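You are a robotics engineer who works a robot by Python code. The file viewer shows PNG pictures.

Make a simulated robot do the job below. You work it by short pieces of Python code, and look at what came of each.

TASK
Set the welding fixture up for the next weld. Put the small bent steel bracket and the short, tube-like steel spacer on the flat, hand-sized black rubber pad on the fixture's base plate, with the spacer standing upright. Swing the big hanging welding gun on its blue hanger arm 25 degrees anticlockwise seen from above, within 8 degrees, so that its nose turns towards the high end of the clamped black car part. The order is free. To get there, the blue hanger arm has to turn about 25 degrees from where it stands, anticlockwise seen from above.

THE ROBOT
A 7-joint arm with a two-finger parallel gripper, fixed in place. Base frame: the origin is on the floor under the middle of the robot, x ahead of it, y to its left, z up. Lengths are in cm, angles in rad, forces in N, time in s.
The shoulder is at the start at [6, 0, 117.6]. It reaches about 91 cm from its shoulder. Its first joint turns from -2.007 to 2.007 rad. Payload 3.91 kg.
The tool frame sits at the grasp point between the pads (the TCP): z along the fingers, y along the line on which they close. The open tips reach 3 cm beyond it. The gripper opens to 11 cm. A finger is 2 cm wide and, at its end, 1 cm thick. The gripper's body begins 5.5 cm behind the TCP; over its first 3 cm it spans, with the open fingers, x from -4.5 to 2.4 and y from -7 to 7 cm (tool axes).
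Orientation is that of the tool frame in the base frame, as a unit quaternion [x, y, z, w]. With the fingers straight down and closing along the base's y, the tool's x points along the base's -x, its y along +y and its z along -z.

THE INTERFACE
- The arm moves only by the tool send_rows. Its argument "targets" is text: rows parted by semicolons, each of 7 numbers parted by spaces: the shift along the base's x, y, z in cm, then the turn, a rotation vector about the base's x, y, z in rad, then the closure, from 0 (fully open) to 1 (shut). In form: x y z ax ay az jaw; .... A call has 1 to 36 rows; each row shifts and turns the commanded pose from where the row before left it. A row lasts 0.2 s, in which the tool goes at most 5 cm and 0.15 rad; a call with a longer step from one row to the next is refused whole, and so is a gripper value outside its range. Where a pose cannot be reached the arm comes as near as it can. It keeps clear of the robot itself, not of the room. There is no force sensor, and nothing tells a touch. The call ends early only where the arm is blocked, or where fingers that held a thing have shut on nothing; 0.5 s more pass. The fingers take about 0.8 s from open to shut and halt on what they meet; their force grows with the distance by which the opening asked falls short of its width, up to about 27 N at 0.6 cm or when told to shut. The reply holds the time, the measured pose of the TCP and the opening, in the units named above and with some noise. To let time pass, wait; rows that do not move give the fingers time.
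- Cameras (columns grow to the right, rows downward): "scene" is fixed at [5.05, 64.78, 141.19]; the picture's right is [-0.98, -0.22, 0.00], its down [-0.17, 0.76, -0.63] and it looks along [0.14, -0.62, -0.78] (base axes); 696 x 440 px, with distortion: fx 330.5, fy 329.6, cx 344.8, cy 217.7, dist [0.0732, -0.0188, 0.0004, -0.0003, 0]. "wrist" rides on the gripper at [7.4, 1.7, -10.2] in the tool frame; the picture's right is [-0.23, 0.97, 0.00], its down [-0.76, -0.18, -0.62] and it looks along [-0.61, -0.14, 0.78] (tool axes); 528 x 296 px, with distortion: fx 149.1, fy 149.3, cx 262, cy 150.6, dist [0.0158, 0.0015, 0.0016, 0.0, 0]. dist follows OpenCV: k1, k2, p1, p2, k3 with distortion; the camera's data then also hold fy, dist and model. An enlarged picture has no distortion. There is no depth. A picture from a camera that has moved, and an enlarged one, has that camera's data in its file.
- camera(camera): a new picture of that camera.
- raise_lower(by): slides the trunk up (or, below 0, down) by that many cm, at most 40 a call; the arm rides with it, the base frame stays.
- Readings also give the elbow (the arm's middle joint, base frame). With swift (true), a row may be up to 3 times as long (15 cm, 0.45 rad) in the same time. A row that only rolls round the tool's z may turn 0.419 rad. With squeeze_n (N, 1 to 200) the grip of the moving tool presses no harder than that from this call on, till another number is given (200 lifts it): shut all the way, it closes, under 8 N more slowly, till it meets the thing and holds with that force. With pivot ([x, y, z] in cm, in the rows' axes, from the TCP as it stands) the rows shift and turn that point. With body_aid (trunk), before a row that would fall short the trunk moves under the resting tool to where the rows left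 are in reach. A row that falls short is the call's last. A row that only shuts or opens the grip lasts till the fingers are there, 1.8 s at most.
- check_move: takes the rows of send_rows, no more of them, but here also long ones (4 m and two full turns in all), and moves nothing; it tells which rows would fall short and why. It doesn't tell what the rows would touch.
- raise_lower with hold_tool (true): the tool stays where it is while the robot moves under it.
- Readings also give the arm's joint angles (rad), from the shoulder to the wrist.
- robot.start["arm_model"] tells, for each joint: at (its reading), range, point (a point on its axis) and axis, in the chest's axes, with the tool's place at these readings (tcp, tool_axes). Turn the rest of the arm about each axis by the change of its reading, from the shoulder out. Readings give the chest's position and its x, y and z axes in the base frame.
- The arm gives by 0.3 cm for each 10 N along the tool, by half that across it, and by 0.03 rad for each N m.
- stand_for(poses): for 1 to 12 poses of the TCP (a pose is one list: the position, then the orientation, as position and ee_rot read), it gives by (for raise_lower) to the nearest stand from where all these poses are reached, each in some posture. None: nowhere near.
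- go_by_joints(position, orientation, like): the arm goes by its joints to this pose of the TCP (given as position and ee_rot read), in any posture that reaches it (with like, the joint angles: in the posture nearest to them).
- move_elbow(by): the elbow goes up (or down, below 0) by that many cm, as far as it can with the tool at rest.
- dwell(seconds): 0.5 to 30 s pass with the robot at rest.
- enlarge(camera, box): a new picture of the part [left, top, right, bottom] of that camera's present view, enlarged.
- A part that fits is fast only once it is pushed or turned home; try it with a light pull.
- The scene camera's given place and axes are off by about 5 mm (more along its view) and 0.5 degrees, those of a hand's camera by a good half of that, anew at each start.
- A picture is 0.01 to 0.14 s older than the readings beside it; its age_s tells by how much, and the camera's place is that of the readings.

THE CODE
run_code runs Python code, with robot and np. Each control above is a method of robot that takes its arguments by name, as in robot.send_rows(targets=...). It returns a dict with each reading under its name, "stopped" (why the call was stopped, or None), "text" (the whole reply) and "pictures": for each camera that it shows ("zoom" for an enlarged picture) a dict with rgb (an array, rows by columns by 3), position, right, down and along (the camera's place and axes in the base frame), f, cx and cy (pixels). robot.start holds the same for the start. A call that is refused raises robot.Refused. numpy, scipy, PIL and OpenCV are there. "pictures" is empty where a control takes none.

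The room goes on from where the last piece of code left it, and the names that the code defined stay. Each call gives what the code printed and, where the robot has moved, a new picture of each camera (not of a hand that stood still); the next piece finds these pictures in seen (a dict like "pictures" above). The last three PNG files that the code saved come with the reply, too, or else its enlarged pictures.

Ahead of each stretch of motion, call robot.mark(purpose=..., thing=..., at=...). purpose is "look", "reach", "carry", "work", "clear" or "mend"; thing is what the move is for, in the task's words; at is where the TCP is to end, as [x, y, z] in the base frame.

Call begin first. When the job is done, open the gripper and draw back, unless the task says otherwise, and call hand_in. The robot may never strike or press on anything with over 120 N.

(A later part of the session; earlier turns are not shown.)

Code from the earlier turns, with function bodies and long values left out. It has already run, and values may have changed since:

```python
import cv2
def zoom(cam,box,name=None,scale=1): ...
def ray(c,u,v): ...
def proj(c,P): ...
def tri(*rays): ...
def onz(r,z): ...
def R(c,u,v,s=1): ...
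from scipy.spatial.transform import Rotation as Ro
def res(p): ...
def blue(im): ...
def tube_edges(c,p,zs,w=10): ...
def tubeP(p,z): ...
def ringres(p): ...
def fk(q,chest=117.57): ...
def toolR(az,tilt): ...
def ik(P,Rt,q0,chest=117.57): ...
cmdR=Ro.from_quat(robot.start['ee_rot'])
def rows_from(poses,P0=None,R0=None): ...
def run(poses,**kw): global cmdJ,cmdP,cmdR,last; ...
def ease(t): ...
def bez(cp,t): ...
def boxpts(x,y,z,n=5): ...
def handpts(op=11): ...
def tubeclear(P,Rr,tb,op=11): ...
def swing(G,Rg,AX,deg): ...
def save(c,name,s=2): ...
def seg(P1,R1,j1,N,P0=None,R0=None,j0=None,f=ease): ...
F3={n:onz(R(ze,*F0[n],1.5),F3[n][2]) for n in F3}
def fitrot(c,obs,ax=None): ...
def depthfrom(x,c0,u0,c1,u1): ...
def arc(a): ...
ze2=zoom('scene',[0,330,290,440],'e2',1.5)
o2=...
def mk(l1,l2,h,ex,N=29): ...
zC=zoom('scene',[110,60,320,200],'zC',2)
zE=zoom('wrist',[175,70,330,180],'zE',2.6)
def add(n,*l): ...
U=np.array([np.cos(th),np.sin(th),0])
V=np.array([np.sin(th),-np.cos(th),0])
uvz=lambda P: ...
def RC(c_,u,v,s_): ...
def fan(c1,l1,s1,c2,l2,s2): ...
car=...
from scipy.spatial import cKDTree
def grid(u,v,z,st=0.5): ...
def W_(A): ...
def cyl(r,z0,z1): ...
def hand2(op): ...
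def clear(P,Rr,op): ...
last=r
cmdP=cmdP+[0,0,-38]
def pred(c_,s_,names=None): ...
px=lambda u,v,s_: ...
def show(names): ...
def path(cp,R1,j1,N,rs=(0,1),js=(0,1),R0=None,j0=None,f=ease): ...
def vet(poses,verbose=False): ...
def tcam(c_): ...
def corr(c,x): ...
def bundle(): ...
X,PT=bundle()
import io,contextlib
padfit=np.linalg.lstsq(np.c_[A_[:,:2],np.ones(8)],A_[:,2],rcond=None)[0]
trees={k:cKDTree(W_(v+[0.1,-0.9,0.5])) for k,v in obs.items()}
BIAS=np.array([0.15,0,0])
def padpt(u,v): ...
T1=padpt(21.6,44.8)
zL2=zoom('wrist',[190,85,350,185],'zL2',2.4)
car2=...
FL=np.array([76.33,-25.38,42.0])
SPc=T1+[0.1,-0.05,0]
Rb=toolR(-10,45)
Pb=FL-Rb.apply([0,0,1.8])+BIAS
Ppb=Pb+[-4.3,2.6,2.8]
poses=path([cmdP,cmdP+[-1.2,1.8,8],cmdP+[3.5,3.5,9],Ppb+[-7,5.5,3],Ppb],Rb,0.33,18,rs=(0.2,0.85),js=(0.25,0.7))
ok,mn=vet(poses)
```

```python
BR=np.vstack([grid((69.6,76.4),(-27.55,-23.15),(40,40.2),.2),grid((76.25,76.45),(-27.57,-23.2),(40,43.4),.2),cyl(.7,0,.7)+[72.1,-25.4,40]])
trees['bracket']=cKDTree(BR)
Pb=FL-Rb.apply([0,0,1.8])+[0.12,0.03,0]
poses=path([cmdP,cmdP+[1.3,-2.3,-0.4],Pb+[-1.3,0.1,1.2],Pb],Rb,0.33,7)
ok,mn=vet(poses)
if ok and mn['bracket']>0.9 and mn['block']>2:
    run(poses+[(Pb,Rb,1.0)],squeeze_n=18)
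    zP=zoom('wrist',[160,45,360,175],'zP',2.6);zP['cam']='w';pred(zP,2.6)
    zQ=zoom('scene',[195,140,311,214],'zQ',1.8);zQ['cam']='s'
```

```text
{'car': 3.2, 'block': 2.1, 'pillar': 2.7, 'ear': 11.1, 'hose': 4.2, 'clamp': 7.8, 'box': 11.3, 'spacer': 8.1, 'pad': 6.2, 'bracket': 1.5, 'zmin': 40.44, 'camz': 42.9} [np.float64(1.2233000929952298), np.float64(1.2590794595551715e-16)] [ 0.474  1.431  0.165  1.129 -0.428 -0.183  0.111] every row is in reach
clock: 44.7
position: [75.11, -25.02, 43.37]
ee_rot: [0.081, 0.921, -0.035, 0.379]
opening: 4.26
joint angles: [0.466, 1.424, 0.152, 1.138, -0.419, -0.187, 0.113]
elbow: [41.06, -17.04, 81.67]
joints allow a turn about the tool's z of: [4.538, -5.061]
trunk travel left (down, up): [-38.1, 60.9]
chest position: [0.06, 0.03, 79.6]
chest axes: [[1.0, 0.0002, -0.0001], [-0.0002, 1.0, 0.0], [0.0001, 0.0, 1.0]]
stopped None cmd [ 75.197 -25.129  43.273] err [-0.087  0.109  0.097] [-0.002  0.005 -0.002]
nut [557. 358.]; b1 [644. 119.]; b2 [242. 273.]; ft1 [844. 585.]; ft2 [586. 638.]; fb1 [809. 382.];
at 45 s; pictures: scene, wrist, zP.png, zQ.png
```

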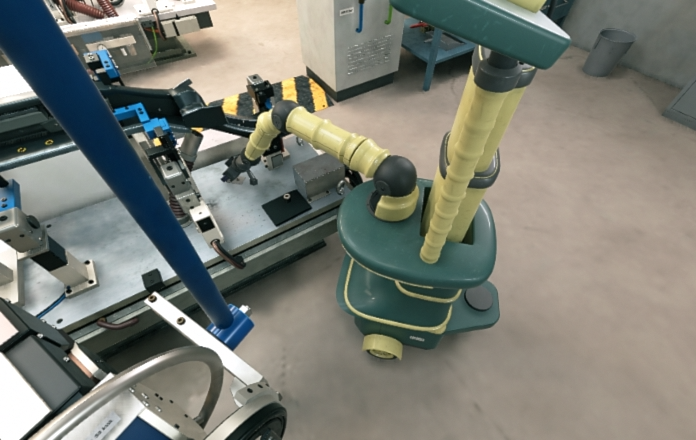

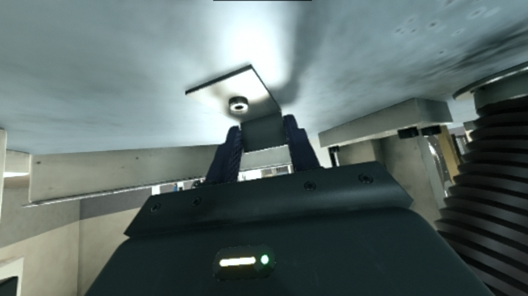

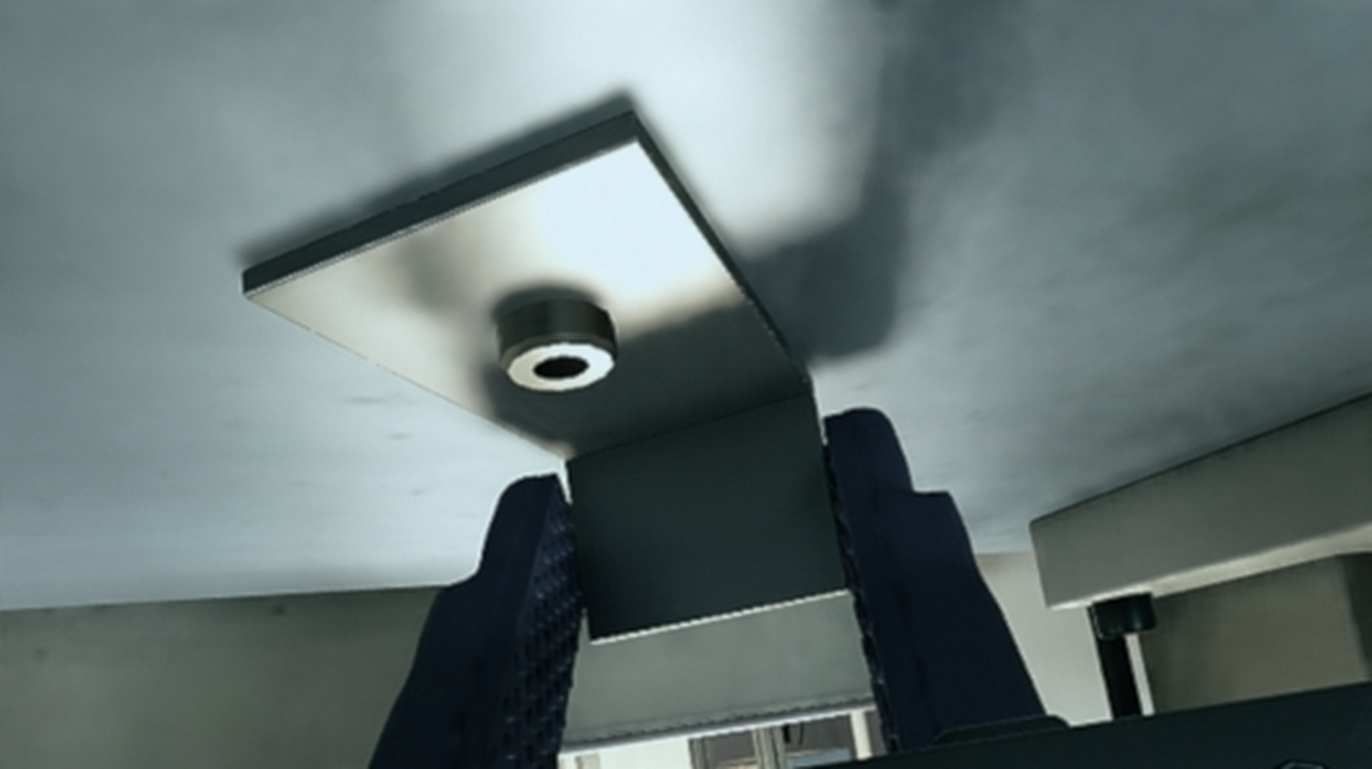

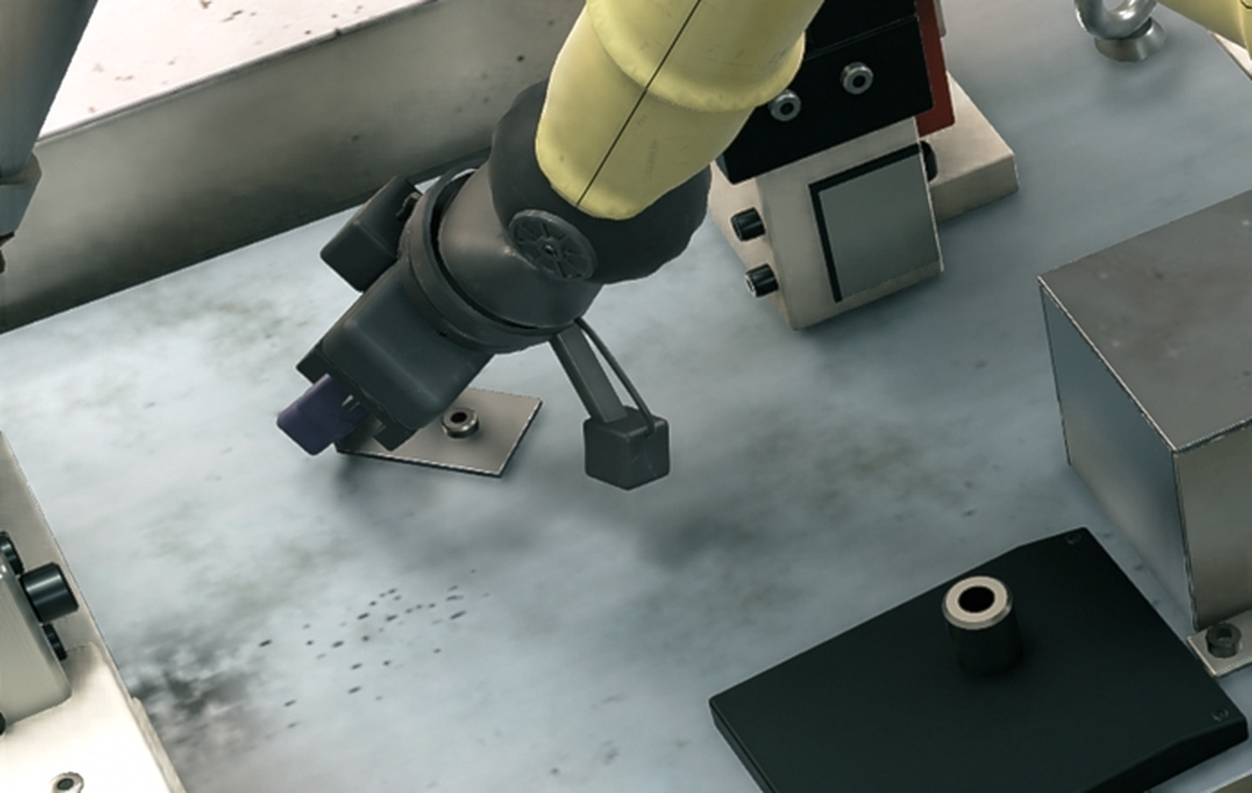

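```python
trees.pop('bracket')
print('spacer top',uvz(onz(RC(zQ,978,599,1.8),44.68)))
Pg_b,Rg_b=cmdP.copy(),cmdR
Pact=cmdP+[-0.1,0.06,0.04]
BRt=Rb.inv().apply(BR-Pact);Ct=Rb.inv().apply(np.array([73.0,-25.35,40.0])-Pact)
nrm_=-padfit[0]*U-padfit[1]*V+[0,0,1];nrm_/=np.linalg.norm(nrm_);Qs=Ro.from_rotvec(np.cross([0,0,1],nrm_))
pD,pC=uvz(PT['padD'])[:2],uvz(PT['padC'])[:2];ev=(pD-pC)/np.linalg.norm(pD-pC);eu=np.array([-ev[1],ev[0]])
def padxy(P): a=np.stack([P@U,P@V],-1)-pC;return np.stack([a@eu,a@ev],-1)
for az,u_,v_ in[(-22,26.5,41.8),(-30,26.7,41.8),(-38,27,41.8),(-45,27.2,42)]:
    R2=Qs*toolR(az,45);P2=padpt(u_,v_)-R2.apply(Ct);B=R2.apply(BRt)+P2;a=padxy(B)
    print(az,a.min(0),a.max(0),trees['spacer'].query(B)[0].min().round(2),clear(P2,R2,5.6))
```

```text
spacer top [21.765 44.792 44.68 ]
-22 [0.921 1.073] [8.276 9.266] 2.22 {'car': 22.7, 'block': 18.1, 'pillar': 18.0, 'ear': 26.4, 'hose': 21.1, 'clamp': 14.0, 'box': 6.2, 'spacer': 0.8, 'pad': 0.5, 'zmin': 41.87, 'camz': 44.7}
-30 [1.017 1.146] [7.79  9.216] 2.38 {'car': 22.8, 'block': 18.2, 'pillar': 18.1, 'ear': 26.5, 'hose': 20.6, 'clamp': 13.4, 'box': 6.9, 'spacer': 0.8, 'pad': 0.5, 'zmin': 41.87, 'camz': 44.7}
-38 [1.078 1.301] [7.139 9.093] 2.51 {'car': 23.0, 'block': 18.4, 'pillar': 18.3, 'ear': 26.3, 'hose': 20.2, 'clamp': 12.8, 'box': 7.5, 'spacer': 0.9, 'pad': 0.5, 'zmin': 41.86, 'camz': 44.6}
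-45 [1.252 1.695] [6.595 9.12 ] 2.48 {'car': 23.0, 'block': 18.5, 'pillar': 18.3, 'ear': 25.9, 'hose': 19.9, 'clamp': 12.3, 'box': 7.9, 'spacer': 0.9, 'pad': 0.5, 'zmin': 41.86, 'camz': 44.5}
at 45 s; pictures: none, as the robot has not moved
```

```python
R2=Qs*toolR(-35,45);P2=padpt(26.7,41.8)-R2.apply(Ct)+[0.06,0.05,0.0]
poses=path([cmdP,cmdP+[-2,2.5,4.5],cmdP+[-10,11,6.5],P2+[2.5,1,5],P2+[0.3,0.3,1.8],P2],R2,1.0,20,rs=(0.12,0.7))
ok,mn=vet(poses)
cl=np.array([[trees[k].query(Rr.apply(BRt)+P)[0].min() for k in('spacer','pad')]+[(Rr.apply(BRt)+P)[:,2].min(),clear(P,Rr,4.4)['spacer']] for P,Rr,j in poses]);print(cl.round(1).T)
if ok and min(mn[k] for k in('car','block','pillar','hose'))>2.3 and cl[:,0].min()>2 and cl[:,3].min()>1:
    robot.mark(purpose='carry',thing='small bent steel bracket',at=[float(v) for v in P2])
    run(poses)
    zR=zoom('wrist',[160,45,360,175],'zR',2.6);zR['cam']='w'
    zS=zoom('scene',[230,165,346,239],'zS',1.8);zS['cam']='s'
```

```text
{'car': 3.2, 'block': 3.6, 'pillar': 3.9, 'ear': 10.3, 'hose': 3.6, 'clamp': 6.6, 'box': 7.2, 'spacer': 2.3, 'pad': 0.5, 'zmin': 40.61, 'camz': 43.1} [np.float64(3.2130578216655166), np.float64(0.05636221114985212)] [-0.044  1.197 -0.153  2.207  0.393 -0.923  0.283] every row is in reach
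[[22.3 21.9 21.3 20.3 18.9 17.1 14.7 11.8  8.9  6.3  4.5  3.7  3.5  3.2
   2.9  2.7  2.5  2.4  2.4  2.4]
 [16.8 16.4 15.6 14.4 12.7 10.6  8.2  5.9  4.3  4.   3.8  3.4  2.9  2.3
   1.6  1.1  0.6  0.3  0.1  0. ]
 [40.1 40.6 41.2 42.  42.9 43.7 44.4 44.9 45.2 45.3 45.1 44.7 44.2 43.6
  43.  42.5 42.  41.7 41.5 41.5]
 [11.5 11.3 10.8 10.1  9.1  8.3  7.8  7.5  7.7  7.7  6.7  5.5  4.   3.
   2.3  1.8  1.6  1.4  1.4  1.4]]
clock: 48.8
position: [50.42, -11.84, 45.09]
ee_rot: [0.274, 0.885, -0.129, 0.353]
opening: 4.26
joint angles: [-0.052, 1.194, -0.161, 2.213, 0.393, -0.927, 0.293]
elbow: [43.81, 1.33, 90.42]
joints allow a turn about the tool's z of: [4.363, -3.316]
trunk travel left (down, up): [-38.1, 60.9]
chest position: [0.05, 0.04, 79.61]
chest axes: [[1.0, -0.0003, 0.0001], [0.0003, 1.0, -0.0001], [-0.0001, 0.0001, 1.0]]
stopped None cmd [ 50.479 -11.875  44.855] err [-0.059  0.035  0.235] [-0.002 -0.003 -0.004]
at 49 s; pictures: scene, wrist, zR.png, zS.png
```

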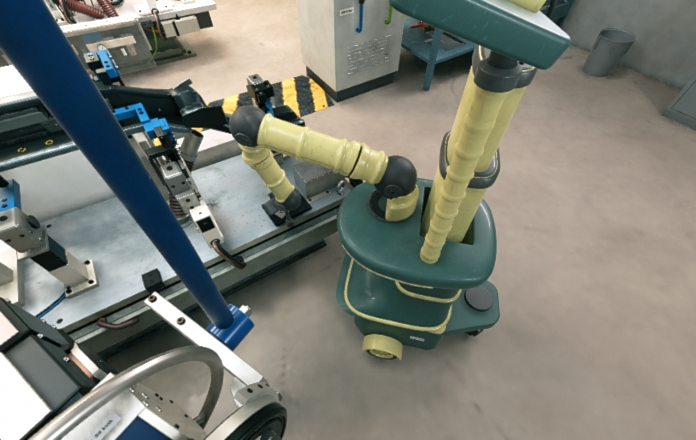

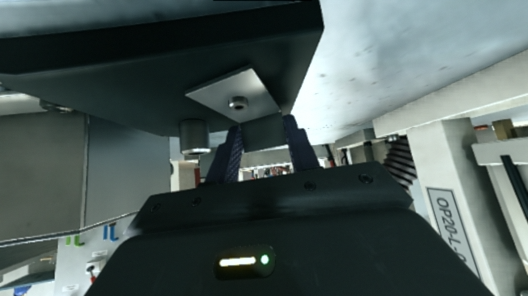

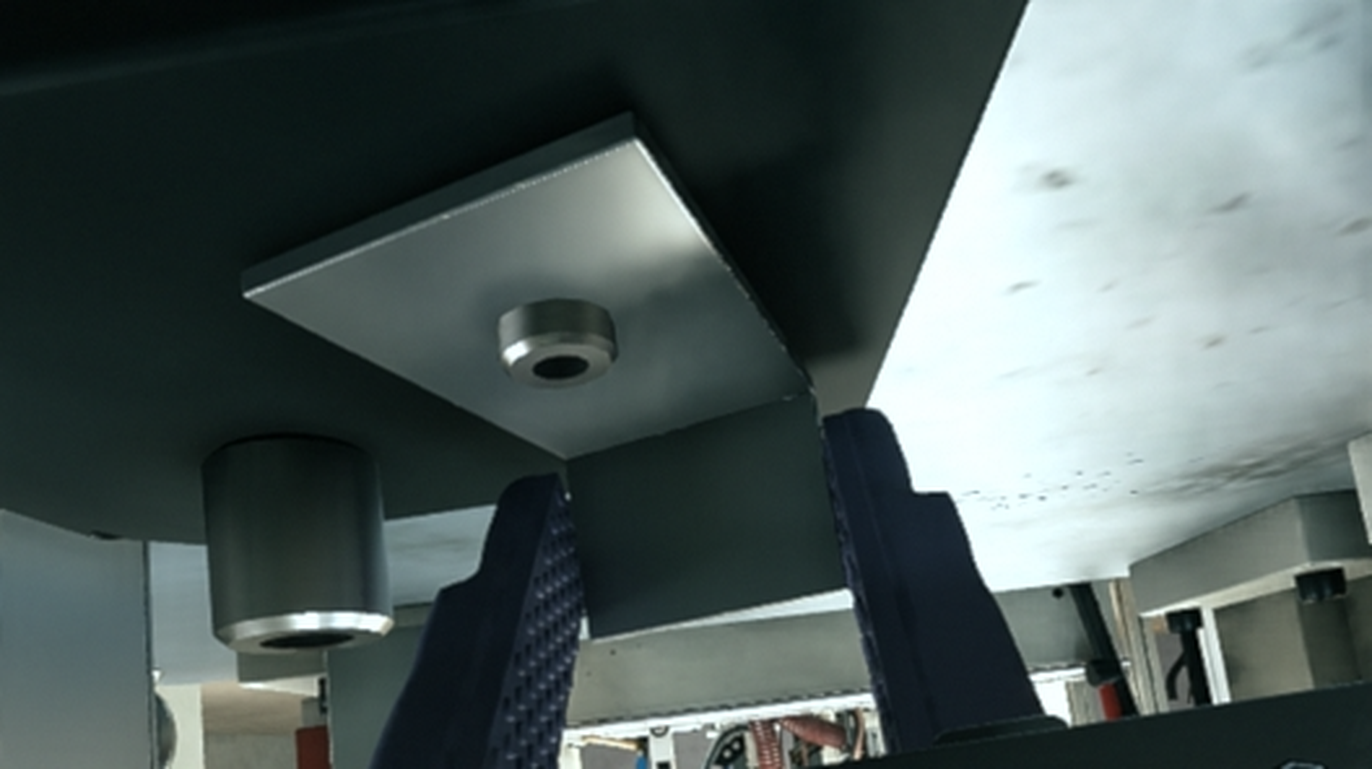

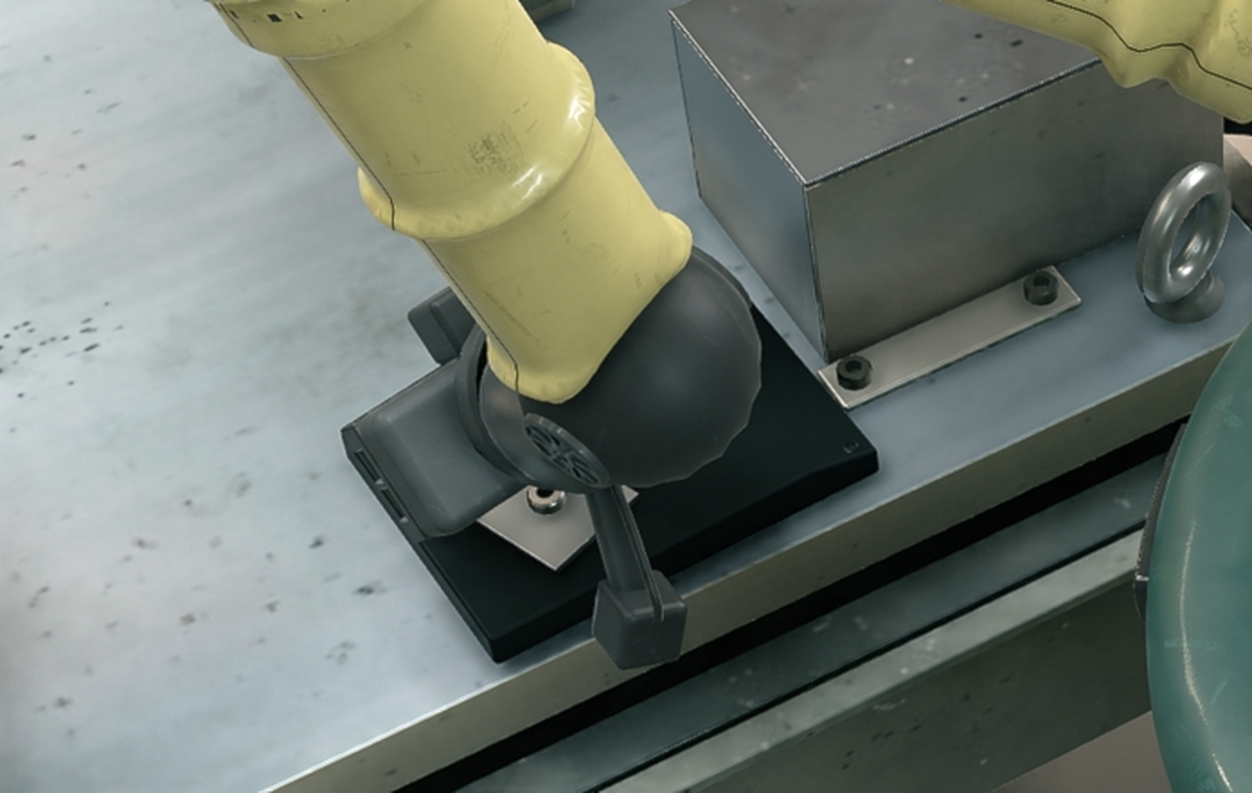

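```python
trees['bracket']=cKDTree(cmdR.apply(BRt)+np.array(last['position']))
back=-cmdR.apply([0,0,1]);up=nrm_
Pend=cmdP+up*17+back*5
poses=path([cmdP,cmdP+up*6+back*2.5,Pend],cmdR,0.0,10,js=(0.45,1),j0=0.51)
ok,mn=vet(poses)
if ok and mn['spacer']>0.6 and mn['bracket']>0.35:
    robot.mark(purpose='clear',thing='small bent steel bracket',at=[float(v) for v in Pend])
    run([(cmdP,cmdR,0.51)]+poses)
    zT=zoom('scene',[230,165,346,239],'zT',1.8);zT['cam']='s'
    ze4=zoom('scene',[0,330,290,440],'e4',1.5);ze4['cam']='s'
```

```text
{'car': 19.9, 'block': 18.0, 'pillar': 18.3, 'ear': 18.9, 'hose': 19.6, 'clamp': 12.0, 'box': 7.2, 'spacer': 1.0, 'pad': 0.9, 'bracket': 0.4, 'zmin': 42.31, 'camz': 45.1} [np.float64(3.191957946711025), 0] [-0.223  0.574 -0.3    2.47   0.535 -0.581  0.063] every row is in reach
clock: 51.6
position: [48.25, -9.59, 65.64]
ee_rot: [0.271, 0.887, -0.129, 0.35]
opening: 11.02
joint angles: [-0.222, 0.569, -0.302, 2.473, 0.534, -0.574, 0.058]
elbow: [29.67, 4.22, 110.4]
joints allow a turn about the tool's z of: [4.189, -5.236]
trunk travel left (down, up): [-38.1, 60.9]
chest position: [0.06, 0.04, 79.6]
chest axes: [[1.0, 0.0003, -0.0001], [-0.0003, 1.0, -0.0001], [0.0001, 0.0001, 1.0]]
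stopped None cmd [48.315 -9.477 65.441] err [-0.065 -0.113  0.199] [-0.002  0.004  0.002]
at 52 s; pictures: scene, wrist, zT.png, e4.png
```

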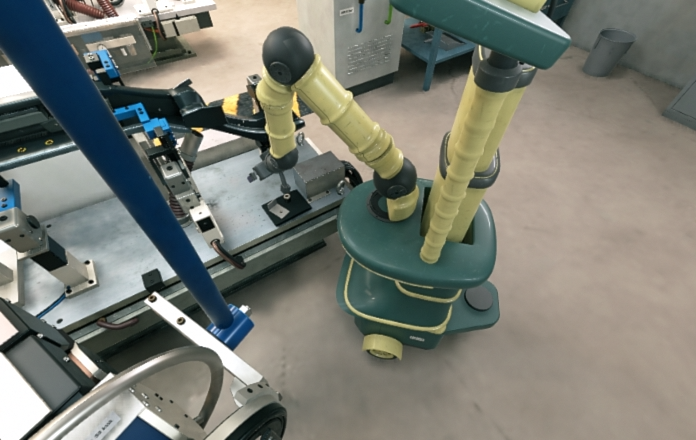

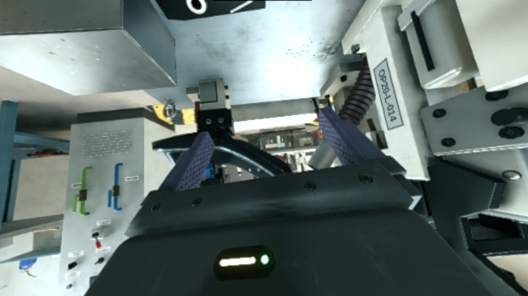

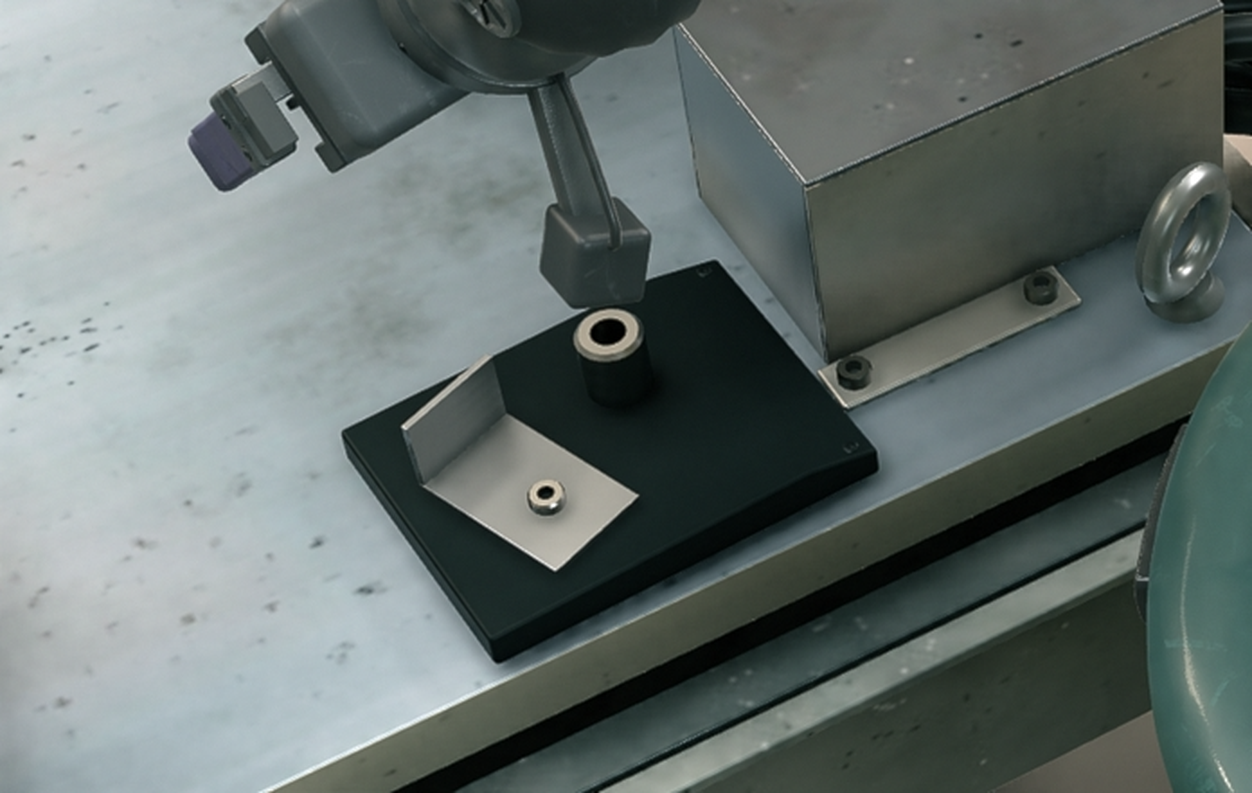

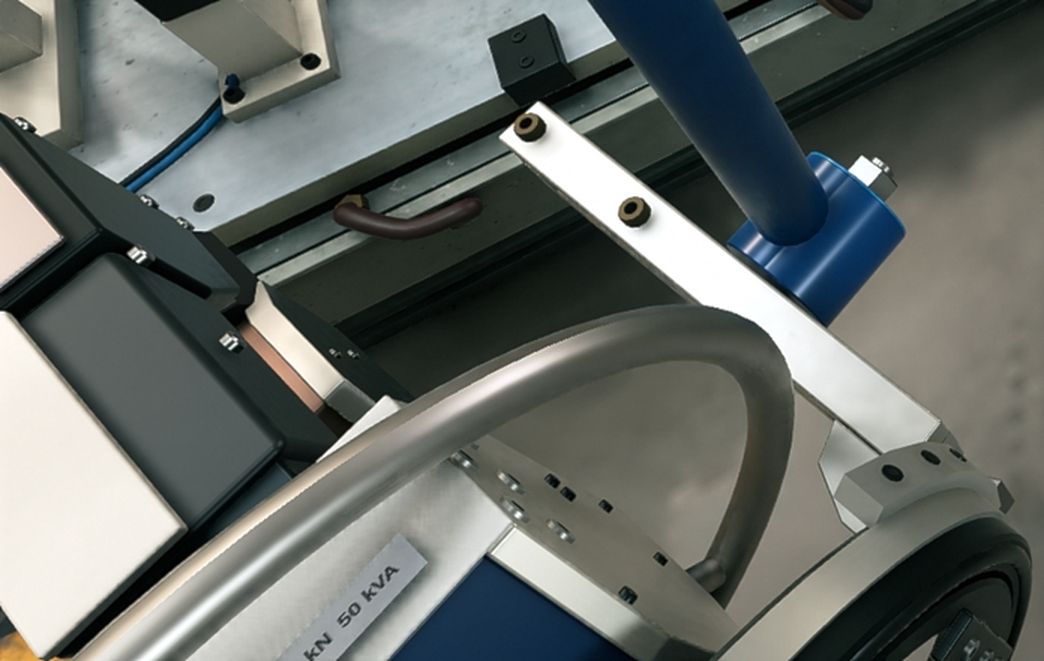

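```python
for n in list(F3):
    if 'g_'+n in PT: F3[n]=PT['g_'+n]
x=fitrot(corr(ze4,X),{k:v for k,v in o2.items() if 'g_'+k in PT})
g_=lambda c_:cv2.cvtColor(c_['rgb'],cv2.COLOR_RGB2GRAY)[60:330,320:660].astype(np.float32)
print('gun shift since the swing (px)',cv2.phaseCorrelate(g_(ze2),g_(ze4)))
print([padxy(onz(RC(zT,*u,1.8),41.8)).round(1) for u in[(423,486),(556,570),(638,495),(507,414)]],padxy(onz(RC(zT,608,331,1.8),44.68)))
```

```text
[24.079 44.11  65.728] [ 0.3 -0.7  0.5  0.5 -0.  -1.1 -1.3 -1.3 -0.2  1.6  1.3 -1.5 -1.6 -1.4
 -0.7  2.   2.1  0.4 -0.5  2. ]
gun shift since the swing (px) ((-0.05428523255167761, 0.015407120096512017), 0.953125917097178)
[array([1.2, 7.5]), array([3.3, 1.2]), array([7.4, 2.6]), array([5.3, 8.9])] [9.516 7.894]
at 52 s; pictures: none, as the robot has not moved
```

Request:
hand_in()

```text
Handed in.
```

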